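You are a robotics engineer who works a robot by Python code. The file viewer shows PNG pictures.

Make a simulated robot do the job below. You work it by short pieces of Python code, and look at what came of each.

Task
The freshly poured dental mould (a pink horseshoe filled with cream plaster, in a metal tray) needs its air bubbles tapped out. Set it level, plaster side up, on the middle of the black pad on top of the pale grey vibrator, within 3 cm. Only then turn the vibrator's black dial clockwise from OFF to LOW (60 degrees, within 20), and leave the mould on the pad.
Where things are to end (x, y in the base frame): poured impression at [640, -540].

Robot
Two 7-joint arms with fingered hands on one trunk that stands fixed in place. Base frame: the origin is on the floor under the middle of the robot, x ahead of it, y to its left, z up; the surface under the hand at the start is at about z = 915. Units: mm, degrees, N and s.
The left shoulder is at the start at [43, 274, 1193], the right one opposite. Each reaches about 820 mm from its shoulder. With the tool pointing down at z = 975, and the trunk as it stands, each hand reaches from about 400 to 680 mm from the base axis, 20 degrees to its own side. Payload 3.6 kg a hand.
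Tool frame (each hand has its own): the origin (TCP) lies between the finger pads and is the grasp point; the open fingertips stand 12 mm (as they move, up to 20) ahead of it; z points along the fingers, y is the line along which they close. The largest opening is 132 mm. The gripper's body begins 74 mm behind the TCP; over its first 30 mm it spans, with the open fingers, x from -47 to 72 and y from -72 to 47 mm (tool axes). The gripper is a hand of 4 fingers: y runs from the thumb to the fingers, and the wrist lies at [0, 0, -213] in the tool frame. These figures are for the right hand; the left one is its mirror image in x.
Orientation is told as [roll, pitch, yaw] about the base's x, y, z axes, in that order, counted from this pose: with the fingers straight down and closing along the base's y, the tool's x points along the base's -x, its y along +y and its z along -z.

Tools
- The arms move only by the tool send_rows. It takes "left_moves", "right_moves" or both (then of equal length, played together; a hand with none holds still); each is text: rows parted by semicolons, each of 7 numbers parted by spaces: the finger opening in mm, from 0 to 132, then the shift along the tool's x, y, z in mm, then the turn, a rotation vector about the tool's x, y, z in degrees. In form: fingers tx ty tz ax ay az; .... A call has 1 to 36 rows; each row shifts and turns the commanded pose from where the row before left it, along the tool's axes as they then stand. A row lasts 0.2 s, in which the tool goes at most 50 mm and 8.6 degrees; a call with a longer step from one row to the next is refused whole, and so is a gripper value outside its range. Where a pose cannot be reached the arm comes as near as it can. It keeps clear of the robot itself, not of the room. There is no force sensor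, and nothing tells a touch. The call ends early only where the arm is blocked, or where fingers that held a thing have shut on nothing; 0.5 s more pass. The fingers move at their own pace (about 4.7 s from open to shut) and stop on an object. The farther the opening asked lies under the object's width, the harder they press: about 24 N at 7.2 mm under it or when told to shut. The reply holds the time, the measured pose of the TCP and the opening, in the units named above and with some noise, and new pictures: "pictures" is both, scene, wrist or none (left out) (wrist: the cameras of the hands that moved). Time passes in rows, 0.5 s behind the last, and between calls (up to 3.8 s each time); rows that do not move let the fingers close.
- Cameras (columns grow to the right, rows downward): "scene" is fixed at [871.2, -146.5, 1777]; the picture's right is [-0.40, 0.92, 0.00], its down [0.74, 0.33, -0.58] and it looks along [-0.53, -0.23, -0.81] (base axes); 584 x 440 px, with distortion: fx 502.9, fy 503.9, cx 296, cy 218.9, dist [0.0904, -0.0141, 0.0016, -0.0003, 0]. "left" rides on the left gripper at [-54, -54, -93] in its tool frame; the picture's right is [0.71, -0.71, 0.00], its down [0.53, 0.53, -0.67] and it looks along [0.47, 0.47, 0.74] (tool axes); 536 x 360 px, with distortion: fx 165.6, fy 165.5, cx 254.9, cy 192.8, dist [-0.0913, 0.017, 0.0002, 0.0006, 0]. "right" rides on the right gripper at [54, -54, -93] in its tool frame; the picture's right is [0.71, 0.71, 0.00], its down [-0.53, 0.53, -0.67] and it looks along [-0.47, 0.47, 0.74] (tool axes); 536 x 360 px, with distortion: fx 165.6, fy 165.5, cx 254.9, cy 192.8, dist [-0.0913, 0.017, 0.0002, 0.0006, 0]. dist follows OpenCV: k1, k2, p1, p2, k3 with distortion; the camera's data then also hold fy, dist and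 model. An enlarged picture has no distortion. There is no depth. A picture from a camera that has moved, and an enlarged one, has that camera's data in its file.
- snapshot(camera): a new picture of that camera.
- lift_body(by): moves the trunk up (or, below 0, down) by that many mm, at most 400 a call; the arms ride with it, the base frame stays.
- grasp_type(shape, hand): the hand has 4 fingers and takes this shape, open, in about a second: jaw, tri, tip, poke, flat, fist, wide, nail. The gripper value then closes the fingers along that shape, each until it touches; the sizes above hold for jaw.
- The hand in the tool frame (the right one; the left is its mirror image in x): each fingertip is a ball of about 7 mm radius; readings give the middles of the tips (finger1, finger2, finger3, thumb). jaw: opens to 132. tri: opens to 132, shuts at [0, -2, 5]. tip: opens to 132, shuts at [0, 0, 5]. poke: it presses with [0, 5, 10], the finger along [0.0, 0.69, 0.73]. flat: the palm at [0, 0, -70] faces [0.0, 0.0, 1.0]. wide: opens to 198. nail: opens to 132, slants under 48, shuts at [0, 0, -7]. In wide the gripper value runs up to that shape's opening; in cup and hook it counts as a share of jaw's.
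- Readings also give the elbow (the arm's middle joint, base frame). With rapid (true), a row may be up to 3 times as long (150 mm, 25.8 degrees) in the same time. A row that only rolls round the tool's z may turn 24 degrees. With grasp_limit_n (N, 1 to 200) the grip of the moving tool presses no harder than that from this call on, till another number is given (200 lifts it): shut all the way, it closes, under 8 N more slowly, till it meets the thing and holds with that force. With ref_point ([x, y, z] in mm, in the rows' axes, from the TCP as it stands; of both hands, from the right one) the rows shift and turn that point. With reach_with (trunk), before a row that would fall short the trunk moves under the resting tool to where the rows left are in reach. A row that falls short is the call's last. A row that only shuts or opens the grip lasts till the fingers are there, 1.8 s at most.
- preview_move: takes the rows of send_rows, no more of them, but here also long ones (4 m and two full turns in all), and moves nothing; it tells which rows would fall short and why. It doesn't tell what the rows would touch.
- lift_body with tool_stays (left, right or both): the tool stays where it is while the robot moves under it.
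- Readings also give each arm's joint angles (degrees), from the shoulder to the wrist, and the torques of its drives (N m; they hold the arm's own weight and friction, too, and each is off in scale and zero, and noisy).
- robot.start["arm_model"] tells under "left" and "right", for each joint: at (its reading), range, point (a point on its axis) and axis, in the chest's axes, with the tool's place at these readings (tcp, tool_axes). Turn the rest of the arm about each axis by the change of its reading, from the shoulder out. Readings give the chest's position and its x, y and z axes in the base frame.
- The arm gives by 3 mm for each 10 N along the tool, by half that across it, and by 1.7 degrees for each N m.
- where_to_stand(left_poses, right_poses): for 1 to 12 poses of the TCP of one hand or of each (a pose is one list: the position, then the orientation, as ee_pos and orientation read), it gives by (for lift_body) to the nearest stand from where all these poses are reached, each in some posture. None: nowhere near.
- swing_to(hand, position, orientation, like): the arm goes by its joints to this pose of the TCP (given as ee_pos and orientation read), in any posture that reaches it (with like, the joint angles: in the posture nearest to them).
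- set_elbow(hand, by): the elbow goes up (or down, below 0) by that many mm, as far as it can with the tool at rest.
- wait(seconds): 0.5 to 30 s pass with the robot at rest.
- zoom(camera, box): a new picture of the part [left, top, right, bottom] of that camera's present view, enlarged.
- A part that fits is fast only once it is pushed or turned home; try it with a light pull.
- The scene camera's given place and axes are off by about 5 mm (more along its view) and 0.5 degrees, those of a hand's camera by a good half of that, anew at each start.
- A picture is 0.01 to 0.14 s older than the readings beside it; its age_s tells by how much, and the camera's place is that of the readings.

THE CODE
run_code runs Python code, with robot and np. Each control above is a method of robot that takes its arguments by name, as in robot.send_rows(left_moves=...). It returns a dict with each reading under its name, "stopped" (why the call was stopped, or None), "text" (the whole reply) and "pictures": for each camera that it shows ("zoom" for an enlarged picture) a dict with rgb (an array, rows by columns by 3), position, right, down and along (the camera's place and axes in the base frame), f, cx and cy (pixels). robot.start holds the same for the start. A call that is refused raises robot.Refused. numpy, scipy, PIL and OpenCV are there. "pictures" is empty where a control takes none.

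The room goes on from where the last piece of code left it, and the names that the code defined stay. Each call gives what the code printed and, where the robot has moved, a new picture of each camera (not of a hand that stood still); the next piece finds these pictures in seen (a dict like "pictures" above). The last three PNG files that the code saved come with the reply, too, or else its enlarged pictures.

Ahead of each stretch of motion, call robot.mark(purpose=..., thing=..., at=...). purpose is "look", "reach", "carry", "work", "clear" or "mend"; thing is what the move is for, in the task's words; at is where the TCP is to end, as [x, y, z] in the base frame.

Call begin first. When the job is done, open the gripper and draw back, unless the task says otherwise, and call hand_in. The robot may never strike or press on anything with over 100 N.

Request:
begin()

```text
The code runs in /workdir/runs/start0.
clock: 0.0
left_ee_pos: [352.3, -40.3, 1225.5]
left_orientation: [-0.1, 0.0, 0.1]
left_grip_width: 132.0
left_shape: jaw
left_fingertips: [[-72.8, 0.3, 5.2], [-0.3, 72.6, 5.2], [72.8, -0.1, 4.2], [0.1, -71.9, 4.8]]
left_joint angles: [120.6, 23.8, -63.8, 77.5, -62.1, 104.9, -3.4]
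left_joint torques: [10.23, 3.98, 4.45, -3.7, 0.15, -0.17, -0.27]
left_elbow: [308.9, 234.8, 1354.3]
right_ee_pos: [329.8, -503.6, 1289.7]
right_orientation: [0.1, -0.1, 0.0]
right_grip_width: 131.8
right_shape: jaw
right_fingertips: [[71.3, -0.5, 4.7], [0.1, 72.3, 5.5], [-72.1, 0.5, 5.1], [-0.2, -72.6, 5.2]]
right_joint angles: [1.1, 141.3, 7.6, 76.9, -39.9, 104.7, 87.9]
right_joint torques: [5.0, 7.49, 3.66, -3.07, -0.03, -0.03, 0.06]
right_elbow: [57.5, -476.5, 1411.8]
trunk travel left (down, up): [-441.0, 235.0]
chest position: [6.2, -0.4, 1164.1]
chest axes: [[0.9997, 0.0, -0.0242], [0.0, 1.0, 0.0001], [0.0242, -0.0001, 0.9997]]
at 0 s; pictures: scene, right, left
```

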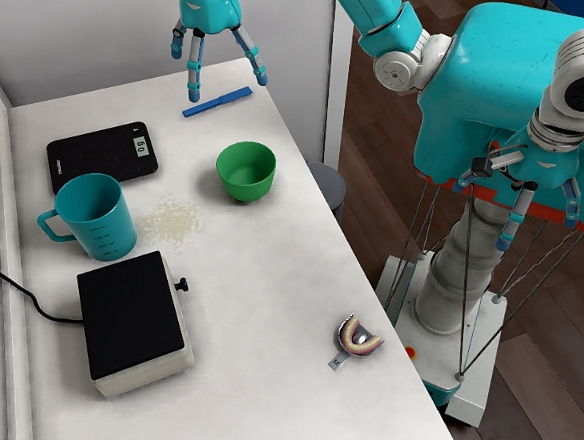

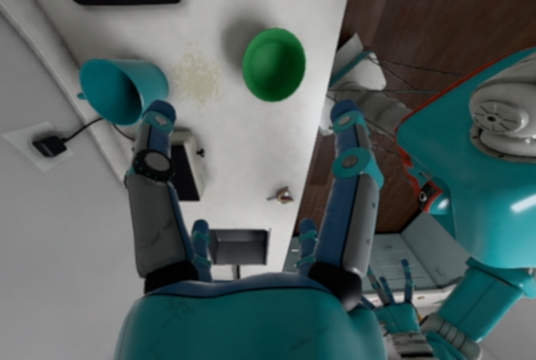

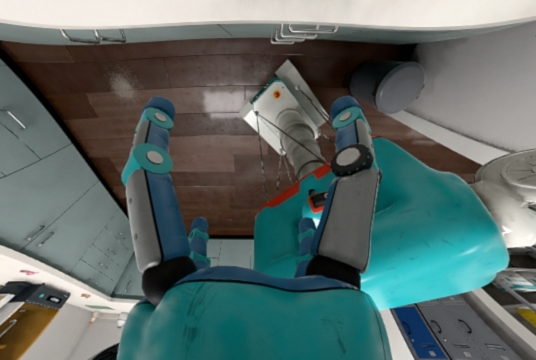

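```python
print(robot.start.keys())
for k,v in robot.start.items():
    if k not in('pictures',): print(k, v)
for k,p in robot.start['pictures'].items():
    print(k,{a:(b if a!='rgb' else b.shape) for a,b in p.items()})
z1=robot.zoom(camera='scene',box=[315,300,400,385])
z2=robot.zoom(camera='scene',box=[60,235,220,410])
z3=robot.zoom(camera='scene',box=[150,255,210,315])
print(z1['text'])
print({a:(b if a!='rgb' else b.shape) for a,b in z1['pictures']['zoom'].items()})
```

```text
dict_keys(['stopped', 'text', 'clock', 'left_ee_pos', 'left_orientation', 'left_grip_width', 'left_shape', 'left_fingertips', 'left_joint angles', 'left_joint torques', 'left_elbow', 'right_ee_pos', 'right_orientation', 'right_grip_width', 'right_shape', 'right_fingertips', 'right_joint angles', 'right_joint torques', 'right_elbow', 'trunk travel left (down, up)', 'chest position', 'chest axes', 'pictures', 'arm_model'])
stopped None
text clock: 0.0
left_ee_pos: [352.3, -40.3, 1225.5]
left_orientation: [-0.1, 0.0, 0.1]
left_grip_width: 132.0
left_shape: jaw
left_fingertips: [[-72.8, 0.3, 5.2], [-0.3, 72.6, 5.2], [72.8, -0.1, 4.2], [0.1, -71.9, 4.8]]
left_joint angles: [120.6, 23.8, -63.8, 77.5, -62.1, 104.9, -3.4]
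left_joint torques: [10.23, 3.98, 4.45, -3.7, 0.15, -0.17, -0.27]
left_elbow: [308.9, 234.8, 1354.3]
right_ee_pos: [329.8, -503.6, 1289.7]
right_orientation: [0.1, -0.1, 0.0]
right_grip_width: 131.8
right_shape: jaw
right_fingertips: [[71.3, -0.5, 4.7], [0.1, 72.3, 5.5], [-72.1, 0.5, 5.1], [-0.2, -72.6, 5.2]]
right_joint angles: [1.1, 141.3, 7.6, 76.9, -39.9, 104.7, 87.9]
right_joint torques: [5.0, 7.49, 3.66, -3.07, -0.03, -0.03, 0.06]
right_elbow: [57.5, -476.5, 1411.8]
trunk travel left (down, up): [-441.0, 235.0]
chest position: [6.2, -0.4, 1164.1]
chest axes: [[0.9997, 0.0, -0.0242], [0.0, 1.0, 0.0001], [0.0242, -0.0001, 0.9997]]
clock 0.0
left_ee_pos [352.3, -40.3, 1225.5]
left_orientation [-0.1, 0.0, 0.1]
left_grip_width 132.0
left_shape jaw
left_fingertips [[-72.8, 0.3, 5.2], [-0.3, 72.6, 5.2], [72.8, -0.1, 4.2], [0.1, -71.9, 4.8]]
left_joint angles [120.6, 23.8, -63.8, 77.5, -62.1, 104.9, -3.4]
left_joint torques [10.23, 3.98, 4.45, -3.7, 0.15, -0.17, -0.27]
left_elbow [308.9, 234.8, 1354.3]
right_ee_pos [329.8, -503.6, 1289.7]
right_orientation [0.1, -0.1, 0.0]
right_grip_width 131.8
right_shape jaw
right_fingertips [[71.3, -0.5, 4.7], [0.1, 72.3, 5.5], [-72.1, 0.5, 5.1], [-0.2, -72.6, 5.2]]
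right_joint angles [1.1, 141.3, 7.6, 76.9, -39.9, 104.7, 87.9]
right_joint torques [5.0, 7.49, 3.66, -3.07, -0.03, -0.03, 0.06]
right_elbow [57.5, -476.5, 1411.8]
trunk travel left (down, up) [-441.0, 235.0]
chest position [6.2, -0.4, 1164.1]
chest axes [[0.9997, 0.0, -0.0242], [0.0, 1.0, 0.0001], [0.0242, -0.0001, 0.9997]]
arm_model {'left': {'at': [120.64, 23.78, -63.79, 77.5, -62.09, 104.86, -3.37], 'range': [[-66.0, 170.0], [-23.0, 147.0], [-147.0, 147.0], [2.0, 144.0], [-164.0, 164.0], [-115.0, 115.0], [-172.0, 172.0]], 'point': [[19.2, 214.6, 1.5], [36.4, 273.7, 30.5], [116.4, 270.0, 79.0], [299.0, 232.7, 196.5], [328.9, 148.8, 234.1], [339.1, -40.1, 284.7], [340.4, -40.1, 229.7]], 'axis': [[0.0002, -0.9554, -0.2955], [-0.5102, -0.2542, 0.8216], [-0.8543, 0.0399, -0.5182], [0.5015, -0.1987, -0.8421], [-0.0516, 0.9647, -0.2583], [0.9979, 0.0599, 0.0242], [-0.0243, 0.0005, 0.9997]], 'slides': [False, False, False, False, False, False, False], 'tcp': [344.2, -40.2, 71.9], 'tool_axes': [[-0.9997, -0.0011, -0.0243], [-0.001, 1.0, -0.0005], [0.0243, -0.0005, -0.9997]]}, 'right': {'at': [1.14, 141.29, 7.62, 76.86, -39.9, 104.71, 87.88], 'range': [[-66.0, 170.0], [-23.0, 147.0], [-147.0, 147.0], [2.0, 144.0], [-164.0, 164.0], [-115.0, 115.0], [-172.0, 172.0]], 'point': [[19.2, -214.5, 1.5], [19.6, -282.5, 1.5], [18.5, -341.1, 74.5], [44.7, -474.5, 247.9], [126.3, -496.3, 294.9], [314.4, -503.3, 349.2], [315.7, -503.3, 294.2]], 'axis': [[-0.0002, -0.9553, 0.2956], [-0.9998, -0.0059, -0.0198], [-0.0117, -0.6254, 0.7802], [-0.1493, 0.7726, 0.6171], [0.9602, -0.0357, 0.2771], [0.0369, 0.9993, 0.0009], [0.0241, 0.0, -0.9997]], 'slides': [False, False, False, False, False, False, False], 'tcp': [319.5, -503.3, 136.4], 'tool_axes': [[-0.9997, -0.0001, -0.0241], [-0.0001, 1.0, 0.0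], [0.0241, 0.0, -0.9997]]}}
scene {'position': array([ 871.2, -146.5, 1777. ]), 'right': array([-0.4012,  0.916 ,  0.    ]), 'down': array([ 0.7443,  0.326 , -0.5829]), 'along': array([-0.5339, -0.2338, -0.8126]), 'f': 502.9, 'cx': 296.0, 'cy': 218.9, 'fy': 503.9, 'dist': array([ 0.0904, -0.0141,  0.0016, -0.0003,  0.    ]), 'model': 'radial', 'age_s': 0.078, 'rgb': (440, 584, 3)}
right {'position': array([ 275.6, -557.4, 1383. ]), 'right': array([-7.081e-01,  7.062e-01,  6.000e-04]), 'down': array([0.5263, 0.5272, 0.6672]), 'along': array([ 0.4708,  0.4728, -0.7449]), 'f': 165.6, 'cx': 254.9, 'cy': 192.8, 'fy': 165.5, 'dist': array([-0.0913,  0.017 ,  0.0002,  0.0006,  0.    ]), 'model': 'radial', 'age_s': 0.032, 'rgb': (360, 536, 3)}
left {'position': array([ 405.6,  -93.9, 1318.4]), 'right': array([-0.7072, -0.707 ,  0.0009]), 'down': array([-0.5259,  0.527 ,  0.6677]), 'along': array([-0.4725,  0.4718, -0.7444]), 'f': 165.6, 'cx': 254.9, 'cy': 192.8, 'fy': 165.5, 'dist': array([-0.0913,  0.017 ,  0.0002,  0.0006,  0.    ]), 'model': 'radial', 'age_s': 0.033, 'rgb': (360, 536, 3)}
5.30 times; it has an f, cx and cy of its own
{'position': array([ 871.2, -146.5, 1777. ]), 'right': array([-0.4012,  0.916 ,  0.    ]), 'down': array([ 0.7443,  0.326 , -0.5829]), 'along': array([-0.5339, -0.2338, -0.8126]), 'f': 2663.7, 'cx': -31.7, 'cy': -425.7, 'age_s': 0.078, 'rgb': (443, 584, 3)}
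at 0 s; pictures: 002_zoom.png, 003_zoom.png, 004_zoom.png
```

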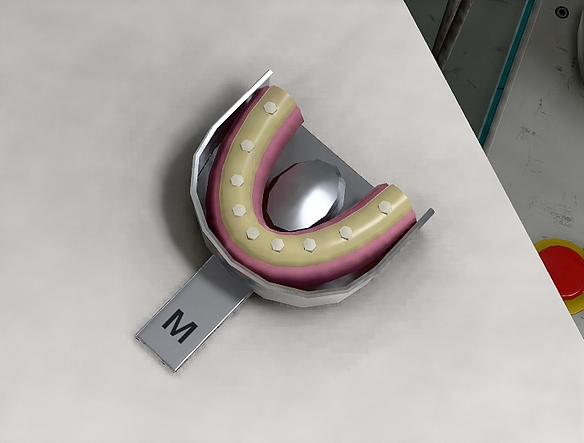

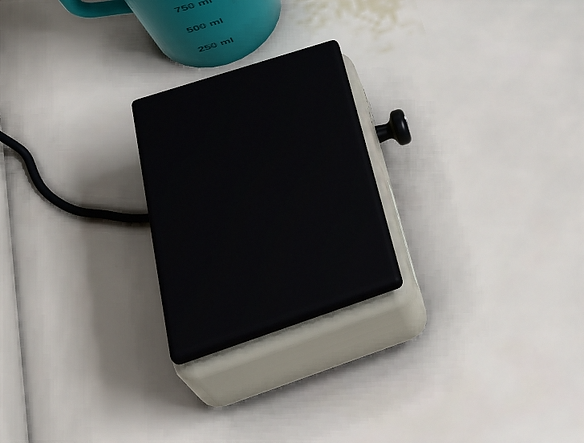

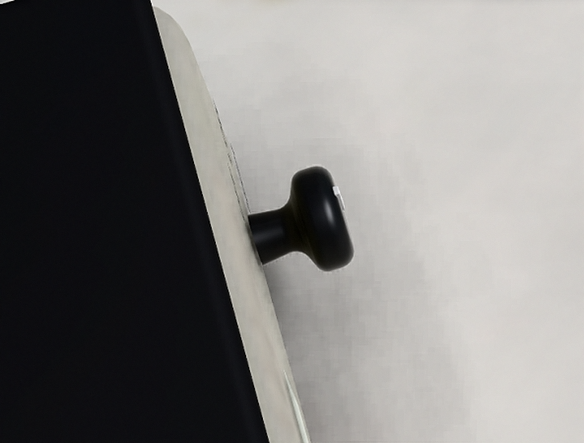

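```python
import cv2
from PIL import Image
from scipy.spatial.transform import Rotation as Rot
Z1=z1['pictures']['zoom'];Z2=z2['pictures']['zoom'];Z3=z3['pictures']['zoom']
S0=robot.start['pictures']['scene']
def ray(p,u,v):
    fy=p.get('fy',p['f'])
    if 'dist' in p and p.get('dist') is not None:
        K=np.array([[p['f'],0,p['cx']],[0,fy,p['cy']],[0,0,1.]])
        x,y=cv2.undistortPointsIter(np.array([[[u,v]]],float),K,np.array(p['dist'],float),None,None,(3,100,1e-9))[0,0]
    else: x,y=(u-p['cx'])/p['f'],(v-p['cy'])/fy
    d=x*np.array(p['right'])+y*np.array(p['down'])+np.array(p['along'])
    return np.array(p['position'],float),d/np.linalg.norm(d)
def onz(p,u,v,z):
    o,d=ray(p,u,v);return o+d*(z-o[2])/d[2]
def proj(p,P):
    P=np.atleast_2d(P)-p['position'];Q=np.c_[P@p['right'],P@p['down'],P@p['along']]
    K=np.array([[p['f'],0,p['cx']],[0,p.get('fy',p['f']),p['cy']],[0,0,1.]])
    return cv2.projectPoints(Q,np.zeros(3),np.zeros(3),K,np.array(p.get('dist',np.zeros(5)),float))[0][:,0]
def tri(*obs):
    A=np.zeros((3,3));b=np.zeros(3);rs=[ray(*o) for o in obs]
    for o,d in rs:
        M=np.eye(3)-np.outer(d,d);A+=M;b+=M@o
    P=np.linalg.solve(A,b)
    return P,[np.linalg.norm(np.cross(P-o,d)) for o,d in rs]
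np.set_printoptions(precision=1,suppress=True)
r1=robot.zoom(camera='right',box=[255,175,310,215])['pictures']['zoom']
r2=robot.zoom(camera='right',box=[150,120,240,210])['pictures']['zoom']
r3=robot.zoom(camera='right',box=[175,135,225,172])['pictures']['zoom']
for z in (915,930):
  print(z,[onz(Z1,u,v,z) for u,v in [(135,337),(176,372),(271,71),(433,210),(307,195),(214,256),(252,291)]])
for z in (990,1000,1010,1020):
  c=[onz(Z2,u,v,z) for u,v in [(132,100),(338,39),(403,286),(171,364)]];print(z,c,np.mean(c,0))
```

```text
915 [array([ 566.8, -219.7,  915. ]), array([ 572.3, -203. ,  915. ]), array([ 458.9, -211. ,  915. ]), array([ 485.1, -143.1,  915. ]), array([ 497.2, -184.1,  915. ]), array([ 530.2, -205.5,  915. ]), array([ 536.5, -189.6,  915. ])]
930 [array([ 572.1, -218.4,  930. ]), array([ 577.5, -202.1,  930. ]), array([ 466. , -209.9,  930. ]), array([ 491.8, -143.1,  930. ]), array([ 503.7, -183.4,  930. ]), array([ 536.2, -204.5,  930. ]), array([ 542.4, -188.9,  930. ])]
990 [array([ 618.2, -677.3,  990. ]), array([ 518.3, -573.5,  990. ]), array([ 659.1, -435.3,  990. ]), array([ 759. , -539.4,  990. ])] [ 638.7 -556.4  990. ]
1000 [array([ 621.4, -670.6, 1000. ]), array([ 522.7, -568.1, 1000. ]), array([ 661.8, -431.6, 1000. ]), array([ 760.5, -534.4, 1000. ])] [ 641.6 -551.2 1000. ]
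1010 [array([ 624.7, -663.9, 1010. ]), array([ 527.2, -562.7, 1010. ]), array([ 664.5, -427.9, 1010. ]), array([ 761.9, -529.5, 1010. ])] [ 644.6 -546.  1010. ]
1020 [array([ 627.9, -657.1, 1020. ]), array([ 531.7, -557.3, 1020. ]), array([ 667.2, -424.3, 1020. ]), array([ 763.3, -524.5, 1020. ])] [ 647.5 -540.8 1020. ]
at 0 s; pictures: 005_zoom.png, 006_zoom.png, 007_zoom.png
```

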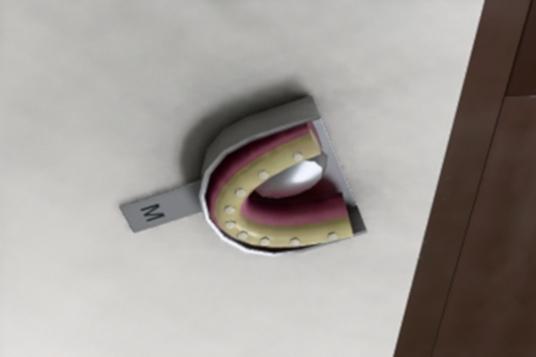

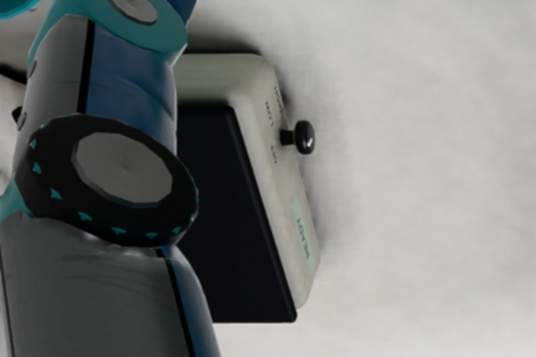

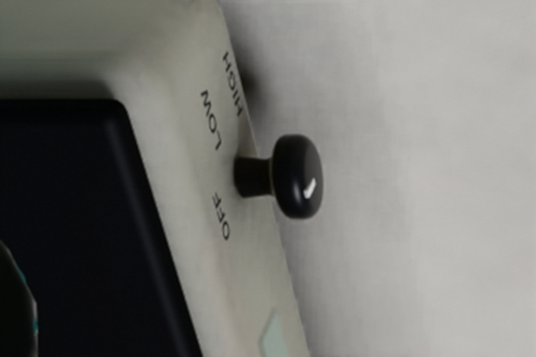

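```python
A=[(135,337),(176,372),(270,107),(247,146),(237,180),(239,211),(253,233),(278,245),(309,245),(346,233),(385,207),(271,71),(433,210)]
B=[(119,205),(133,232),(298,157),(263,175),(240,193),(231,210),(230,224),(243,236),(264,241),(294,242),(333,237),(319,119),(366,232)]
for a,b in zip(A,B): print(a,*tri((Z1,*a),(r1,*b)))
print('pad',tri((Z2,338,39),(r2,232,104)),tri((Z2,403,286),(r2,297,321)))
print('knob',tri((Z3,322,218),(r3,297,176)),tri((Z3,255,240),(r3,243,176)),tri((Z3,339,198),(r3,310,188)))
for n,p in (('Z2',Z2),('Z3',Z3),('r3',r3)):
    im=(255*(p['rgb']/255.)**0.5).astype(np.uint8)
    Image.fromarray(im).resize((im.shape[1]*2,im.shape[0]*2),Image.LANCZOS).save(n+'.png')
```

```text
(135, 337) [ 563.  -215.6  915.3] [np.float64(5.553987723267158), np.float64(5.553987723267113)]
(176, 372) [ 569.  -199.2  916.2] [np.float64(5.1907028374951025), np.float64(5.190702837495339)]
(270, 107) [ 478.7 -201.5  938.9] [np.float64(5.250289470747716), np.float64(5.250289470747773)]
(247, 146) [ 495.1 -203.6  938.8] [np.float64(5.296086277069896), np.float64(5.29608627706984)]
(237, 180) [ 508.  -202.5  939. ] [np.float64(5.1918216321952455), np.float64(5.191821632195188)]
(239, 211) [ 517.4 -197.8  938.7] [np.float64(5.741374220287556), np.float64(5.741374220287431)]
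(253, 233) [ 522.9 -191.2  938.4] [np.float64(5.379339397314988), np.float64(5.379339397314963)]
(278, 245) [ 523.5 -182.1  938.7] [np.float64(5.546843167683418), np.float64(5.546843167683523)]
(309, 245) [ 519.2 -172.9  938.3] [np.float64(5.448361868800942), np.float64(5.448361868801164)]
(346, 233) [ 510.4 -163.3  938.2] [np.float64(5.343521815393675), np.float64(5.343521815393598)]
(385, 207) [ 496.6 -154.3  938.5] [np.float64(5.470516437143898), np.float64(5.470516437143914)]
(271, 71) [ 463.  -206.3  932.2] [np.float64(5.096687657445561), np.float64(5.096687657445552)]
(433, 210) [ 488.1 -139.7  931.1] [np.float64(5.171193655675264), np.float64(5.1711936556752764)]
pad (array([ 525.4, -558.7, 1009. ]), [np.float64(4.465574317340358), np.float64(4.465574317340577)]) (array([ 662.6, -423.2, 1010.6]), [np.float64(4.864059241659776), np.float64(4.864059241659935)])
knob (array([ 546.2, -506.5,  955.4]), [np.float64(4.796974684103473), np.float64(4.7969746841031755)]) (array([ 558.2, -518.4,  955.3]), [np.float64(4.845365437782868), np.float64(4.845365437782891)]) (array([ 542.5, -502.4,  962.5]), [np.float64(4.852554957895714), np.float64(4.852554957896009)])
at 0 s; pictures: Z2.png, Z3.png, r3.png
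```

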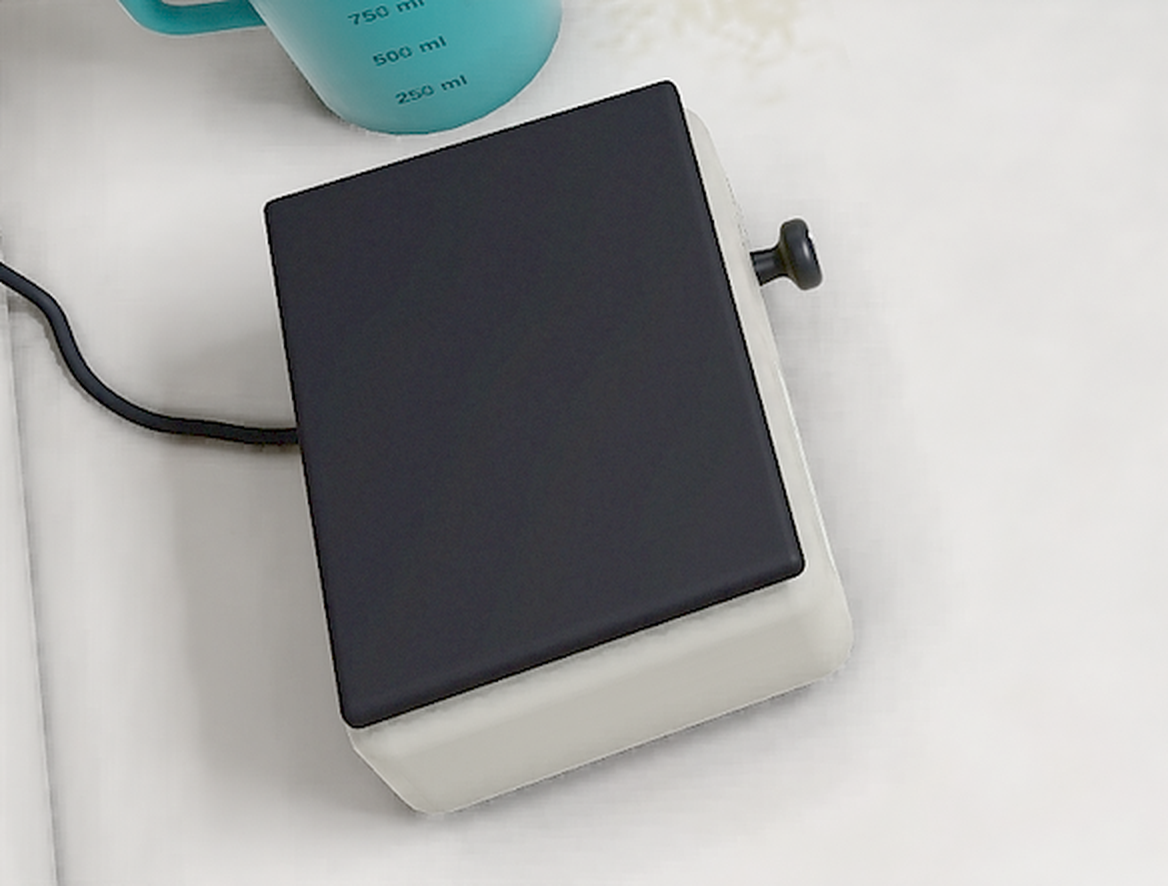

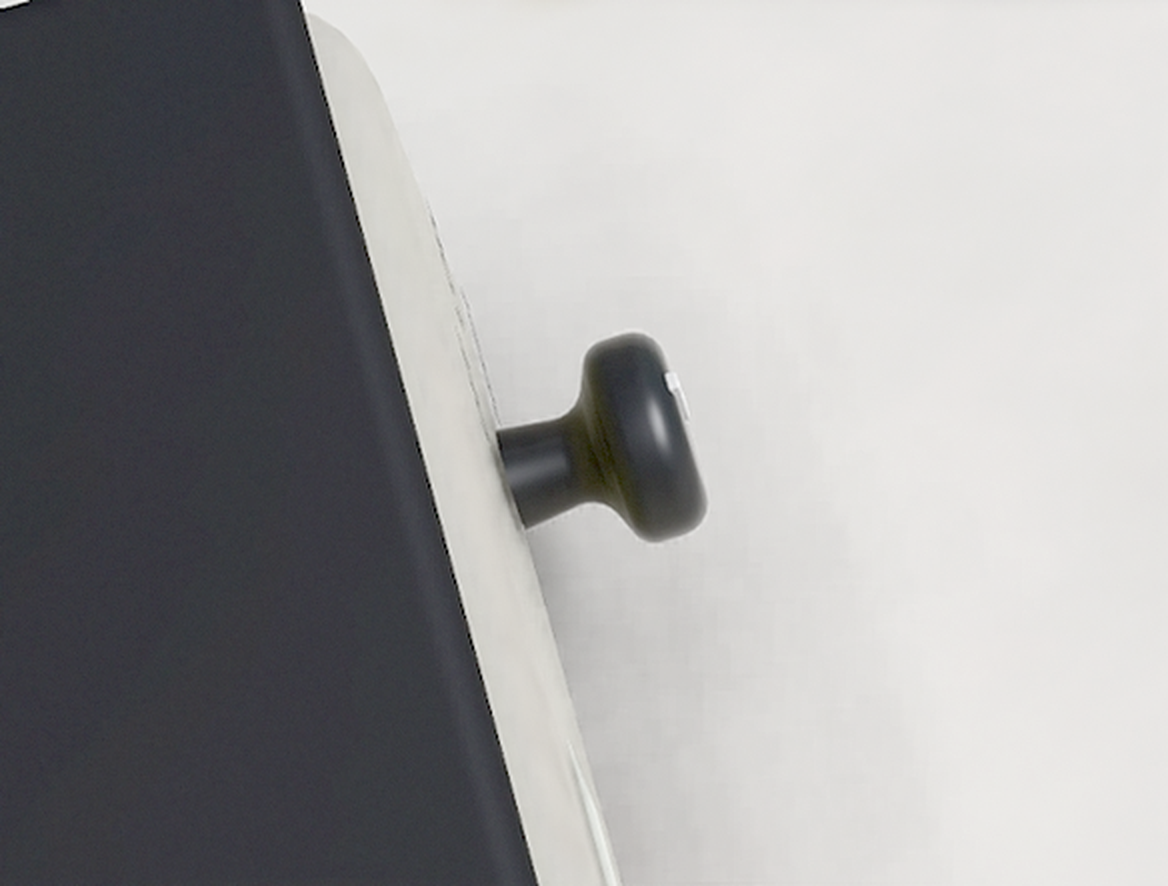

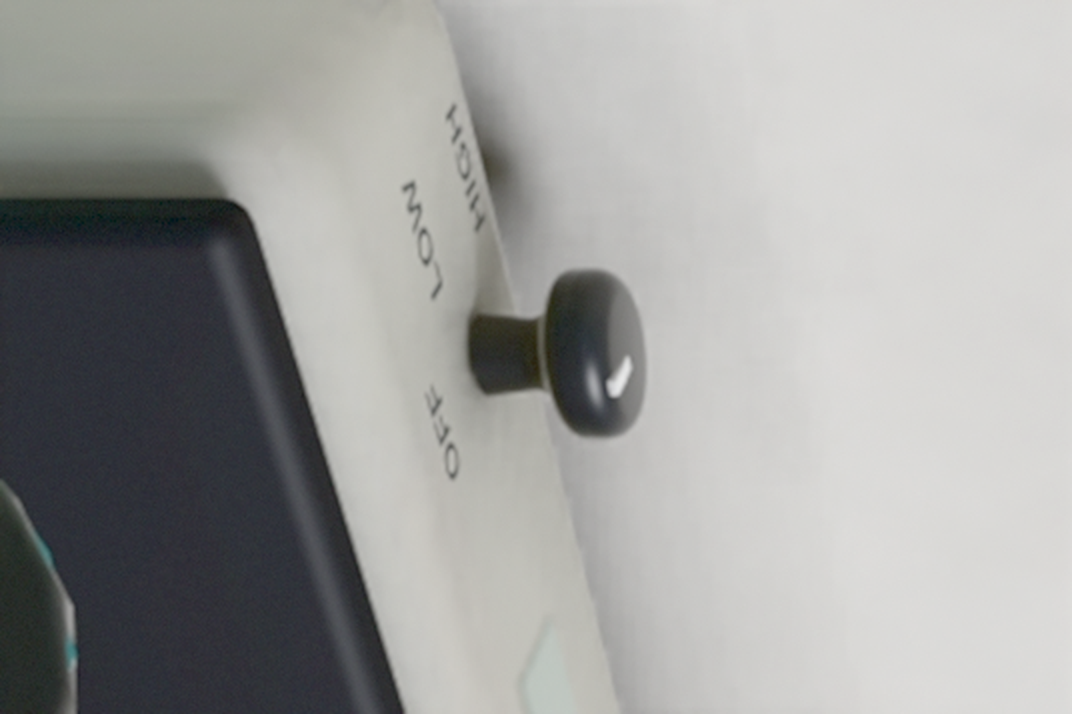

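```python
h1=robot.zoom(camera='scene',box=[160,0,290,110])['pictures']['zoom']
h2=robot.zoom(camera='scene',box=[440,120,584,260])['pictures']['zoom']
def rect(p,c,z,ang,half=60,s=8):
    a=np.radians(ang);ex=np.array([np.cos(a),np.sin(a),0]);ey=np.array([-np.sin(a),np.cos(a),0])
    n=2*half*s;g=(np.arange(n)-n/2)/s
    X,Y=np.meshgrid(g,-g)
    P=np.array([c[0],c[1],z])+X[...,None]*ex+Y[...,None]*ey
    uv=proj(p,P.reshape(-1,3)).reshape(n,n,2).astype(np.float32)
    im=cv2.remap(np.ascontiguousarray(p['rgb']),uv[...,0],uv[...,1],cv2.INTER_CUBIC)
    ov=im.copy()
    for k in range(-half,half+1,10):
        q=int(n/2+k*s);col=(255,0,0) if k==0 else (0,120,255)
        cv2.line(ov,(q,0),(q,n),col,1);cv2.line(ov,(0,q),(n,q),col,1)
    return cv2.addWeighted(im,.6,ov,.4,0)
Image.fromarray(rect(Z1,(506,-186),932,-21)).save('rect.png')
Image.fromarray(h1['rgb']).resize((h1['rgb'].shape[1]*2,h1['rgb'].shape[0]*2),Image.LANCZOS).save('h1.png')
Image.fromarray(h2['rgb']).resize((h2['rgb'].shape[1]*2,h2['rgb'].shape[0]*2),Image.LANCZOS).save('h2.png')
R0=np.diag([-1.,1,-1])
def Rof(o): return Rot.from_euler('xyz',o,degrees=True).as_matrix()@R0
def oof(R): return Rot.from_matrix(R@R0.T).as_euler('xyz',degrees=True)
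st=robot.start
for h,p in(('right',h1),('left',h2)):
    T=np.array(st[h+'_ee_pos'])+np.array(st[h+'_fingertips'])@Rof(st[h+'_orientation']).T
    print(h,T,proj(p,T)*2)
```

```text
right [[ 258.5 -504.1 1284.9]
 [ 329.7 -431.3 1284.3]
 [ 401.9 -503.1 1284.7]
 [ 330.  -576.2 1284.4]] [[744.8 313.4]
 [923.2 629.5]
 [382.3 764.8]
 [237.7 431.9]]
left [[ 425.1  -39.9 1220.3]
 [ 352.5   32.3 1220.2]
 [ 279.5  -40.5 1221.3]
 [ 352.3 -112.2 1220.8]] [[ 652.8  757.1]
 [1055.5  610.5]
 [ 764.4  270.8]
 [ 384.9  398.9]]
at 0 s; pictures: rect.png, h1.png, h2.png
```

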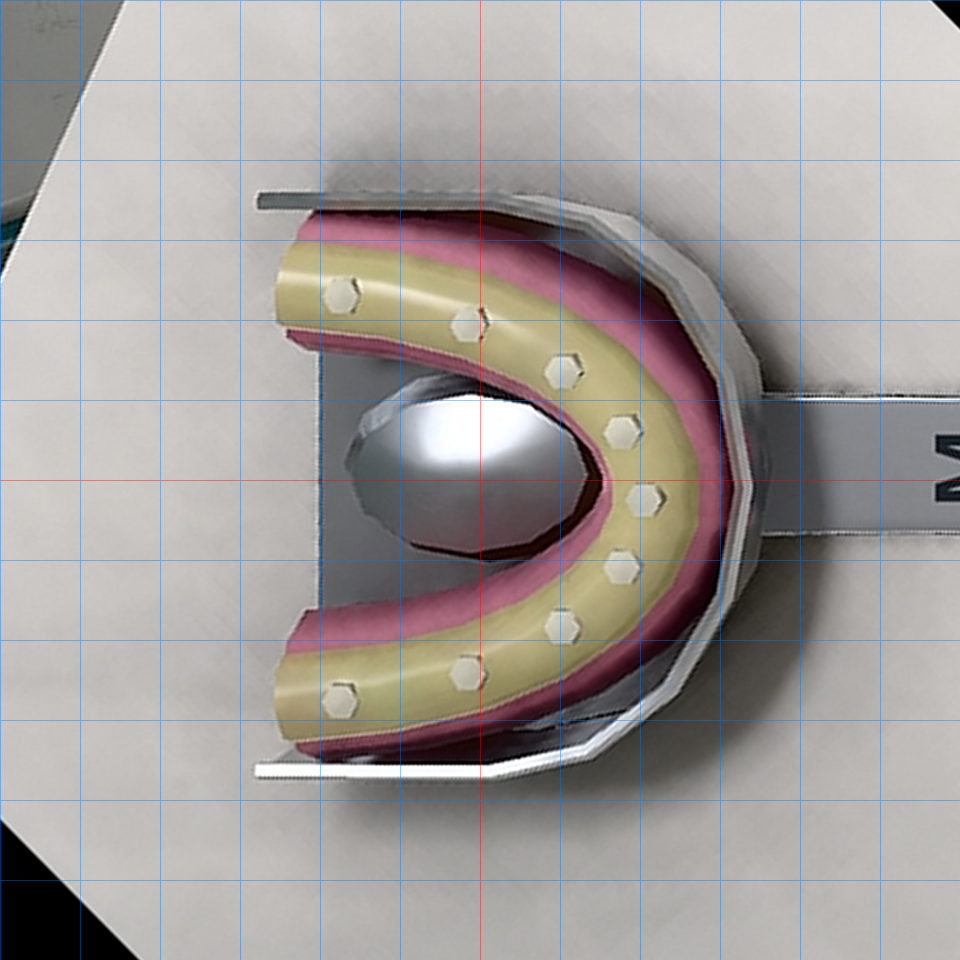

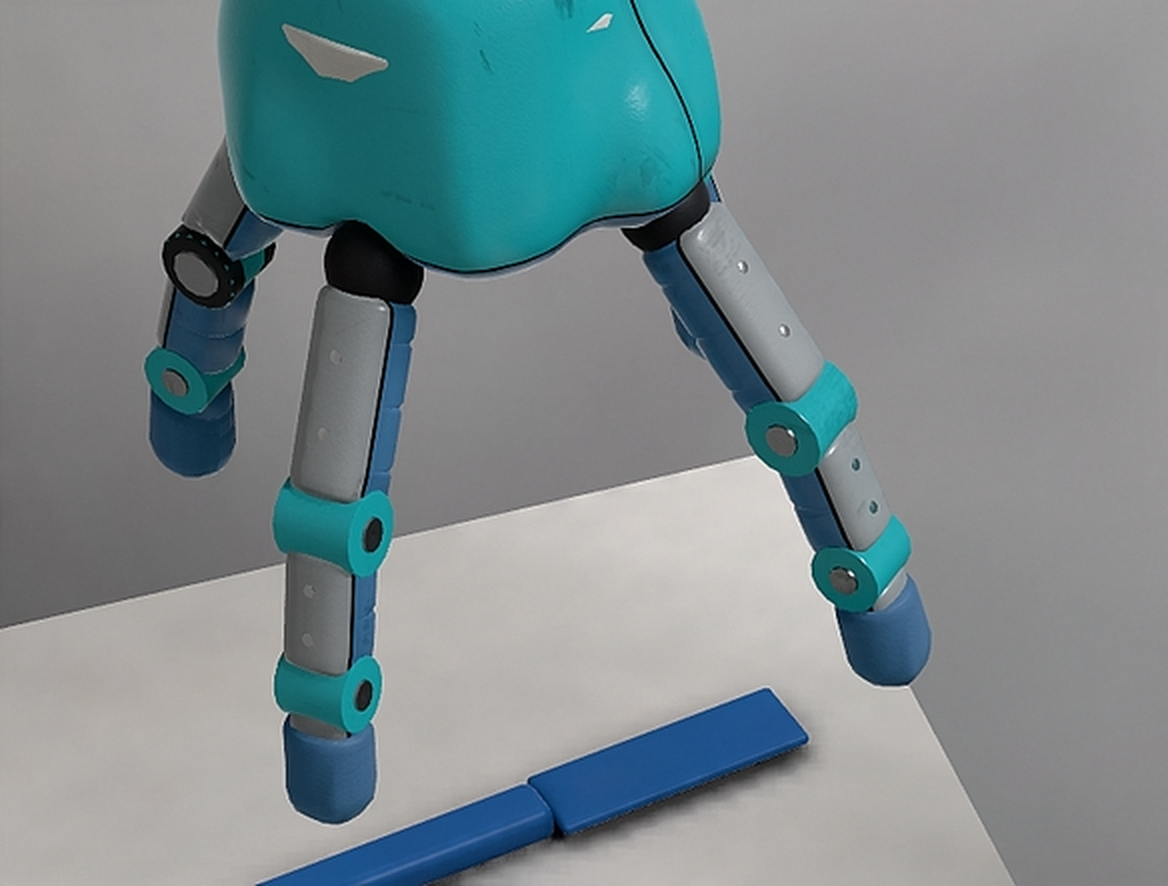

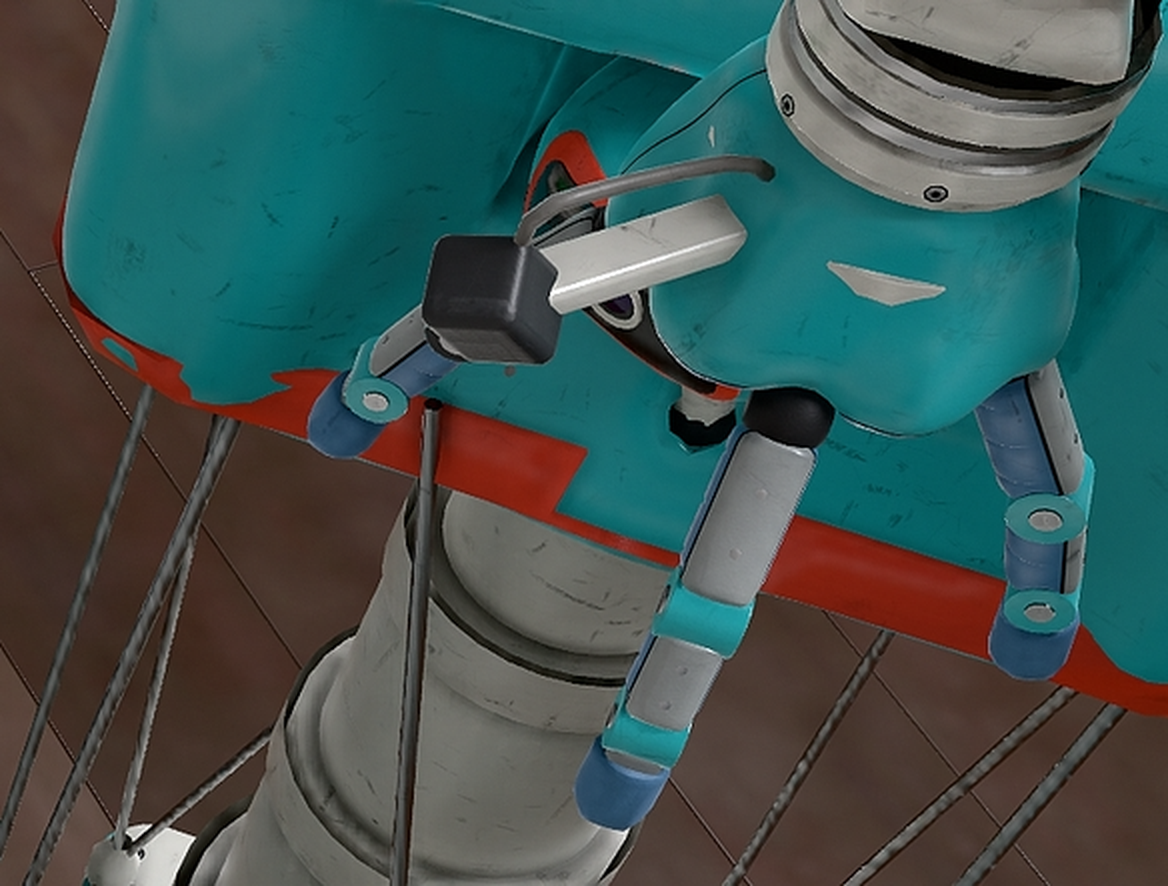

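```python
from scipy.optimize import least_squares
def corr(p,x):
    M=np.c_[p['right'],p['down'],p['along']]
    q=dict(p);q['position']=np.array(p['position'])+M@x[:3]
    M2=M@Rot.from_rotvec(np.radians(x[3:6])).as_matrix()
    q['right'],q['down'],q['along']=M2.T
    return q
def tips(s,h): return np.array(s[h+'_ee_pos'])+np.array(s[h+'_fingertips'])@Rof(s[h+'_orientation']).T
TR,TL=tips(st,'right'),tips(st,'left')
known=[('s',h1,TR[1],(445,322.3)),('s',h1,TR[2],(165,391)),('s',h1,TR[3],(96,219)),('s',h2,TL[0],(307.5,395)),('s',h2,TL[1],(515,321)),('s',h2,TL[3],(171.5,211))]
feats={f'm{i}':[('s',Z1,a),('r',r1,b)] for i,(a,b) in enumerate(zip(A,B))}
feats['p1']=[('s',Z2,(338,40)),('r',r2,(231,105))]
feats['p2']=[('s',Z2,(402,286)),('r',r2,(296,321))]
feats['k']=[('s',Z3,(322,218)),('r',r3,(297,176))]
feats['km']=[('s',Z3,(339,198)),('r',r3,(310,188))]
def cam(c,p,x): return corr(p,x[:6] if c=='s' else x[6:12])
def res(x):
    r=[x[:3]/[4,4,7],x[3:6]/.45,x[6:9]/2.5,x[9:12]/.28]
    for c,p,P,uv in known:
        o,d=ray(cam(c,p,x),*uv);r.append(np.cross(P-o,d)/1.2)
    for n,ob in feats.items():
        obs=[(cam(c,p,x),*uv) for c,p,uv in ob];P,_=tri(*obs)
        for q in obs:
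            o,d=ray(*q);r.append(np.cross(P-o,d)/.6)
        if n in('m0','m1'): r.append([(P[2]-917.5)/3])
    return np.concatenate(r)
def fit():
    global X,F
    X=least_squares(res,np.zeros(12)).x;print('X',np.round(X,2).tolist())
    F={}
    for n,ob in feats.items():
        P,e=tri(*[(cam(c,p,X),*uv) for c,p,uv in ob]);F[n]=P;print(n,P,np.array(e))
fit()
zp=(F['p1'][2]+F['p2'][2])/2
c=[onz(cam('s',Z2,X),u,v,zp) for u,v in [(132,100),(338,39),(403,286),(171,364)]];print(c,np.mean(c,0))
print(onz(cam('s',Z1,X),*proj(Z1,np.array([506,-186.5,932.]))[0],F['m11'][2]))
print('knob dia',107/Z3['f']*np.dot(F['k']-Z3['position'],Z3['along']))
for n,uv,z in (('bowl',(246,163),975),('jug',(88,197),1040),('jugbase',(110,240),915),('edge',(247,58),915),('edge',(449,439),915)): print(n,onz(cam('s',S0,X),*uv,z))
R0p=st['pictures']['right']
print('bowl rim',tri((cam('s',S0,X),246,163),(cam('r',R0p,X),274,70)))
print('jug rim',tri((cam('s',S0,X),88,197),(cam('r',R0p,X),110,92)))
```

```text
X [4.55, -2.75, 4.2, 0.13, 0.32, -0.37, 0.89, -0.35, 0.7, 0.03, 0.06, 0.09]
m0 [ 557.1 -211.9  917.3] [0.1 0.1]
m1 [ 563.2 -195.6  918.2] [0.2 0.2]
m2 [ 473.4 -197.8  940.9] [0.1 0.1]
m3 [ 489.7 -200.   940.8] [0. 0.]
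m4 [ 502.6 -199.   941.1] [0.1 0.1]
m5 [ 511.9 -194.2  940.7] [0.4 0.4]
m6 [ 517.4 -187.7  940.5] [0. 0.]
m7 [ 517.9 -178.6  940.8] [0.2 0.2]
m8 [ 513.7 -169.4  940.3] [0.1 0.1]
m9 [ 505.  -159.8  940.3] [0. 0.]
m10 [ 491.3 -150.8  940.7] [0.1 0.1]
m11 [ 457.7 -202.6  934.3] [0.2 0.2]
m12 [ 482.8 -136.2  933.4] [0.2 0.2]
p1 [ 520.3 -553.8 1011.1] [0.3 0.3]
p2 [ 656.3 -419.9 1011.8] [0. 0.]
k [ 540.1 -501.9  957.5] [0. 0.]
km [ 536.5 -497.8  964.5] [0.1 0.1]
[array([ 617.2, -653.4, 1011.4]), array([ 519.7, -553.8, 1011.4]), array([ 656. , -419.5, 1011.4]), array([ 753.2, -519.7, 1011.4])] [ 636.5 -536.6 1011.4]
[ 496.5 -179.2  934.3]
knob dia 26.50257997574585
bowl [ 244.2 -526.5  975. ]
jug [ 487.5 -718.5 1040. ]
jugbase [ 495.6 -708.7  915. ]
edge [-141.3 -724.4  915. ]
edge [586.9   5.  915. ]
bowl rim (array([ 266.6, -512.6, 1004. ]), [np.float64(0.05490454961843639), np.float64(0.054904549618502614)])
jug rim (array([ 494.1, -710.4, 1053.1]), [np.float64(1.6631016462027277), np.float64(1.6631016462025776)])
at 0 s; pictures: none, as the robot has not moved
```

```python
def show(r): print(r['text'])
for yaw in (-21,69):
    show(robot.where_to_stand(right_poses=[[494,-178,930,0,0,yaw]]))
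for yaw in (-45,0,45,90):
    show(robot.where_to_stand(right_poses=[[636,-536,1030,0,0,yaw],[636,-536,1070,0,0,yaw]]))
show(robot.where_to_stand(right_poses=[[494,-178,930,0,0,-21],[636,-536,1030,0,0,-45],[636,-536,1070,0,0,-45]]))
def rows_to(p0,Ra,p1,Rb,g):
    t=Ra.T@(np.array(p1)-p0);w=np.degrees(Rot.from_matrix(Ra.T@Rb).as_rotvec())
    return ' '.join(f'{v:.2f}' for v in [g,*t,*w])
p0=np.array(st['right_ee_pos']);Ra=Rof(st['right_orientation'])
show(robot.preview_move(right_moves=rows_to(p0,Ra,[636,-536,1030],Rof([0,0,-45]),100)))
show(robot.preview_move(right_moves=rows_to(p0,Ra,[494,-178,930],Rof([0,0,-21]),100)))
```

```text
by: 0.0
by: 0.0
by: None
by: None
by: None
by: None
by: None
right hand would fall short: row 1 (row 1: joint 1, 2 at its end (1 is at the shoulder); short by 184.0 mm and 20.0 degrees; no clear posture reaches the last pose from here; it does with the tool turned by [0.0, -30.0, 0.0] degrees about the base axes; with reach_with the robot looks for a place from which the rows are in reach)
right fingertips at the last pose, as now bent (base frame): [[583.0, -485.0, 1027.0], [685.0, -485.0, 1027.0], [685.0, -587.0, 1027.0], [583.0, -588.0, 1027.0]]
right hand would fall short: row 1 (row 1: joint 1, 2 at its end (1 is at the shoulder); short by 173.0 mm and 7.0 degrees; another posture of the arm reaches the last pose; with reach_with the robot looks for a place from which the rows are in reach)
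right fingertips at the last pose, as now bent (base frame): [[425.0, -153.0, 926.0], [518.0, -111.0, 926.0], [559.0, -204.0, 926.0], [466.0, -246.0, 927.0]]
at 0 s; pictures: scene
```

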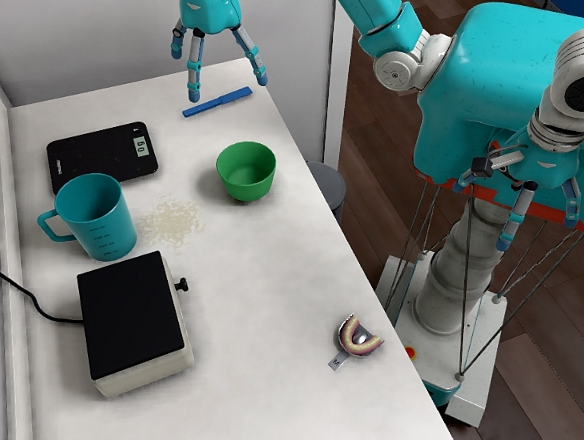

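```python
AM=st['arm_model']['right']
LO,HI=np.array(AM['range']).T
def fk(q,s=None,h='right',full=False):
    s=s or st;m=st['arm_model'][h]
    R=np.eye(3);t=np.zeros(3);pts=[]
    for i in range(7):
        p=np.array(m['point'][i]);a=np.array(m['axis'][i]);a=a/np.linalg.norm(a)
        pts.append(R@p+t)
        Ri=cv2.Rodrigues(a*np.radians(q[i]-m['at'][i]))[0]
        t=t+R@(p-Ri@p);R=R@Ri
    C=np.array(s['chest axes']).T;c=np.array(s['chest position'])
    P=C@(R@np.array(m['tcp'])+t)+c;Rt=C@R@np.array(m['tool_axes']).T
    if full: return P,Rt,np.array(pts)@C.T+c
    return P,Rt
def rv(R): return np.degrees(Rot.from_matrix(R).as_rotvec())
def ik(P,R,q0,s=None,w=0.02,qpref=None):
    qp=np.array(q0 if qpref is None else qpref,float)
    def f(q):
        p,r=fk(q,s);return np.r_[p-P,4*rv(r.T@R),w*(q-qp)]
    o=least_squares(f,np.clip(q0,LO+1.1,HI-1.1),bounds=(LO+1,HI-1))
    return o.x,np.linalg.norm(o.fun[:6])
print(fk(st['right_joint angles'],full=True))
print(fk(st['left_joint angles'],h='left',full=True))
def Rlean(az,tilt,roll=0):
    # fingers lean toward azimuth az by tilt from straight down; roll about tool z
    return Rot.from_euler('z',az,degrees=True).as_matrix()@Rot.from_euler('y',-tilt,degrees=True).as_matrix()@R0@Rot.from_euler('z',roll,degrees=True).as_matrix()
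for tilt in (5,10,15,20,25,30,35):
    R=Rlean(-27,tilt)
    out=[robot.where_to_stand(right_poses=[[636,-538,z,*oof(R)]])['text'] for z in (1028,1060)]
    print(tilt,out,*ik([636,-538,1028],R,[90,30,-30,30,0,80,0]))
```

```text
(array([ 328.9, -503.7, 1292.3]), array([[-1.,  0., -0.],
       [ 0.,  1., -0.],
       [ 0., -0., -1.]]), array([[  25.4, -214.9, 1165.1],
       [  25.8, -282.9, 1165.1],
       [  26.5, -341.5, 1238.1],
       [  57. , -474.9, 1410.8],
       [ 139.8, -496.7, 1455.7],
       [ 329.2, -503.7, 1505.2],
       [ 329.1, -503.7, 1450.1]]))
(array([ 352.3,  -40.3, 1227.5]), array([[-1., -0., -0.],
       [-0.,  1.,  0.],
       [ 0.,  0., -1.]]), array([[  25.4,  214.2, 1165.2],
       [  43.3,  273.3, 1193.7],
       [ 124.5,  269.6, 1240.2],
       [ 310. ,  232.4, 1353.2],
       [ 340.9,  148.6, 1390. ],
       [ 352.4,  -40.3, 1440.3],
       [ 352.4,  -40.3, 1385.3]]))
5 ['by: None', 'by: None'] [ 89.5  47.1 -93.4  11.1 -70.8  84.9  98.7] 19.26721279596232
10 ['by: None', 'by: None'] [ 89.7  46.9 -96.   11.  -68.9  82.   98.7] 5.702741467803865
15 ['by: None', 'by: None'] [ 91.2  57.  -97.9  32.6 -71.3  73.8 109.7] 0.05358917045486294
20 ['by: None', 'by: None'] [ 88.9  63.7 -90.7  46.6 -81.7  69.3 118.6] 0.04810523700405077
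25 ['by: None', 'by: None'] [ 82.9  67.7 -79.2  56.3 -93.9  68.1 125.5] 0.04669470750124664
30 ['by: 0.0', 'by: 0.0'] [  75.3   69.8  -67.2   63.9 -105.1   68.1  130.6] 0.04604357046925765
35 ['by: 0.0', 'by: 0.0'] [  67.3   70.2  -55.6   70.2 -115.4   68.6  134.4] 0.04577946061964129
at 0 s; pictures: scene
```

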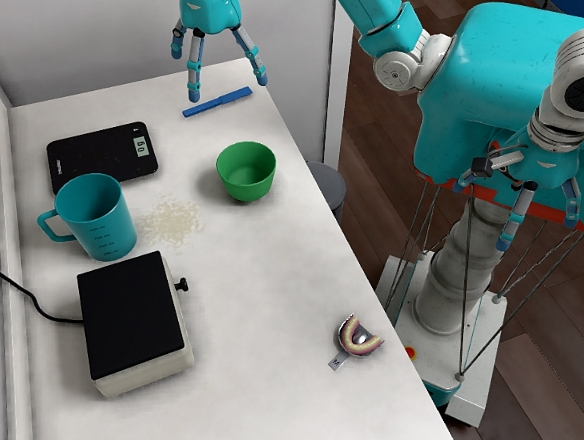

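```python
for r_ in (560,600,620,640,660,680):
    P=[r_*np.cos(np.radians(20)),-r_*np.sin(np.radians(20)),975]
    print(r_,robot.where_to_stand(right_poses=[[*P,0,0,0]])['text'],*ik(P,R0,[90,30,-30,30,0,80,0]))
for tilt in (10,15,20,25,30):
    print(tilt,robot.preview_move(right_moves=rows_to(p0,Ra,[636,-538,1030],Rlean(-27,tilt),100))['text'])
```

```text
560 by: 0.0 [ 101.3   47.2 -100.9   83.1  -69.7   71.9  140.1] 0.038920917402411624
600 by: 0.0 [ 104.2   42.4 -109.4   70.8  -60.9   69.8  129.4] 0.03751440142299349
620 by: 0.0 [ 102.7   40.2 -108.9   63.6  -59.9   71.9  125. ] 0.03638353012942347
640 by: None [ 100.8   37.4 -107.5   55.3  -59.6   74.5  120.4] 0.03546668445039225
660 by: None [  98.6   33.7 -105.6   45.1  -59.9   77.9  115.2] 0.035164154895621746
680 by: None [  95.8   27.7 -102.6   30.   -61.2   82.6  107.9] 0.03841918262274136
10 right hand would fall short: row 1 (row 1: joint 1, 2 at its end (1 is at the shoulder); short by 149.0 mm and 11.0 degrees; no clear posture reaches the last pose from here; it does with the tool turned by [-7.0, -13.0, 0.0] degrees about the base axes; with reach_with the robot looks for a place from which the rows are in reach)
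right fingertips at the last pose, as now bent (base frame): [[572.0, -506.0, 1014.0], [668.0, -474.0, 1027.0], [698.0, -571.0, 1039.0], [602.0, -604.0, 1027.0]]
15 right hand would fall short: row 1 (row 1: joint 1, 2 at its end (1 is at the shoulder); short by 129.0 mm and 10.0 degrees; another posture of the arm reaches the last pose; with reach_with the robot looks for a place from which the rows are in reach)
right fingertips at the last pose, as now bent (base frame): [[573.0, -507.0, 1008.0], [668.0, -475.0, 1027.0], [697.0, -570.0, 1045.0], [602.0, -604.0, 1027.0]]
20 right hand would fall short: row 1 (row 1: joint 1, 2 at its end (1 is at the shoulder); short by 108.0 mm and 8.0 degrees; another posture of the arm reaches the last pose; with reach_with the robot looks for a place from which the rows are in reach)
right fingertips at the last pose, as now bent (base frame): [[575.0, -508.0, 1002.0], [668.0, -475.0, 1027.0], [696.0, -570.0, 1052.0], [603.0, -604.0, 1027.0]]
25 right hand would fall short: row 1 (row 1: joint 1, 2 at its end (1 is at the shoulder); short by 86.0 mm and 8.0 degrees; another posture of the arm reaches the last pose; with reach_with the robot looks for a place from which the rows are in reach)
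right fingertips at the last pose, as now bent (base frame): [[578.0, -510.0, 997.0], [669.0, -475.0, 1027.0], [694.0, -569.0, 1058.0], [603.0, -604.0, 1027.0]]
30 right hand would fall short: row 1 (row 1: joint 1, 2 at its end (1 is at the shoulder); short by 66.0 mm and 6.0 degrees; another posture of the arm reaches the last pose; with reach_with the robot looks for a place from which the rows are in reach)
right fingertips at the last pose, as now bent (base frame): [[581.0, -511.0, 991.0], [669.0, -475.0, 1027.0], [692.0, -568.0, 1063.0], [603.0, -604.0, 1028.0]]
at 0 s; pictures: scene
```

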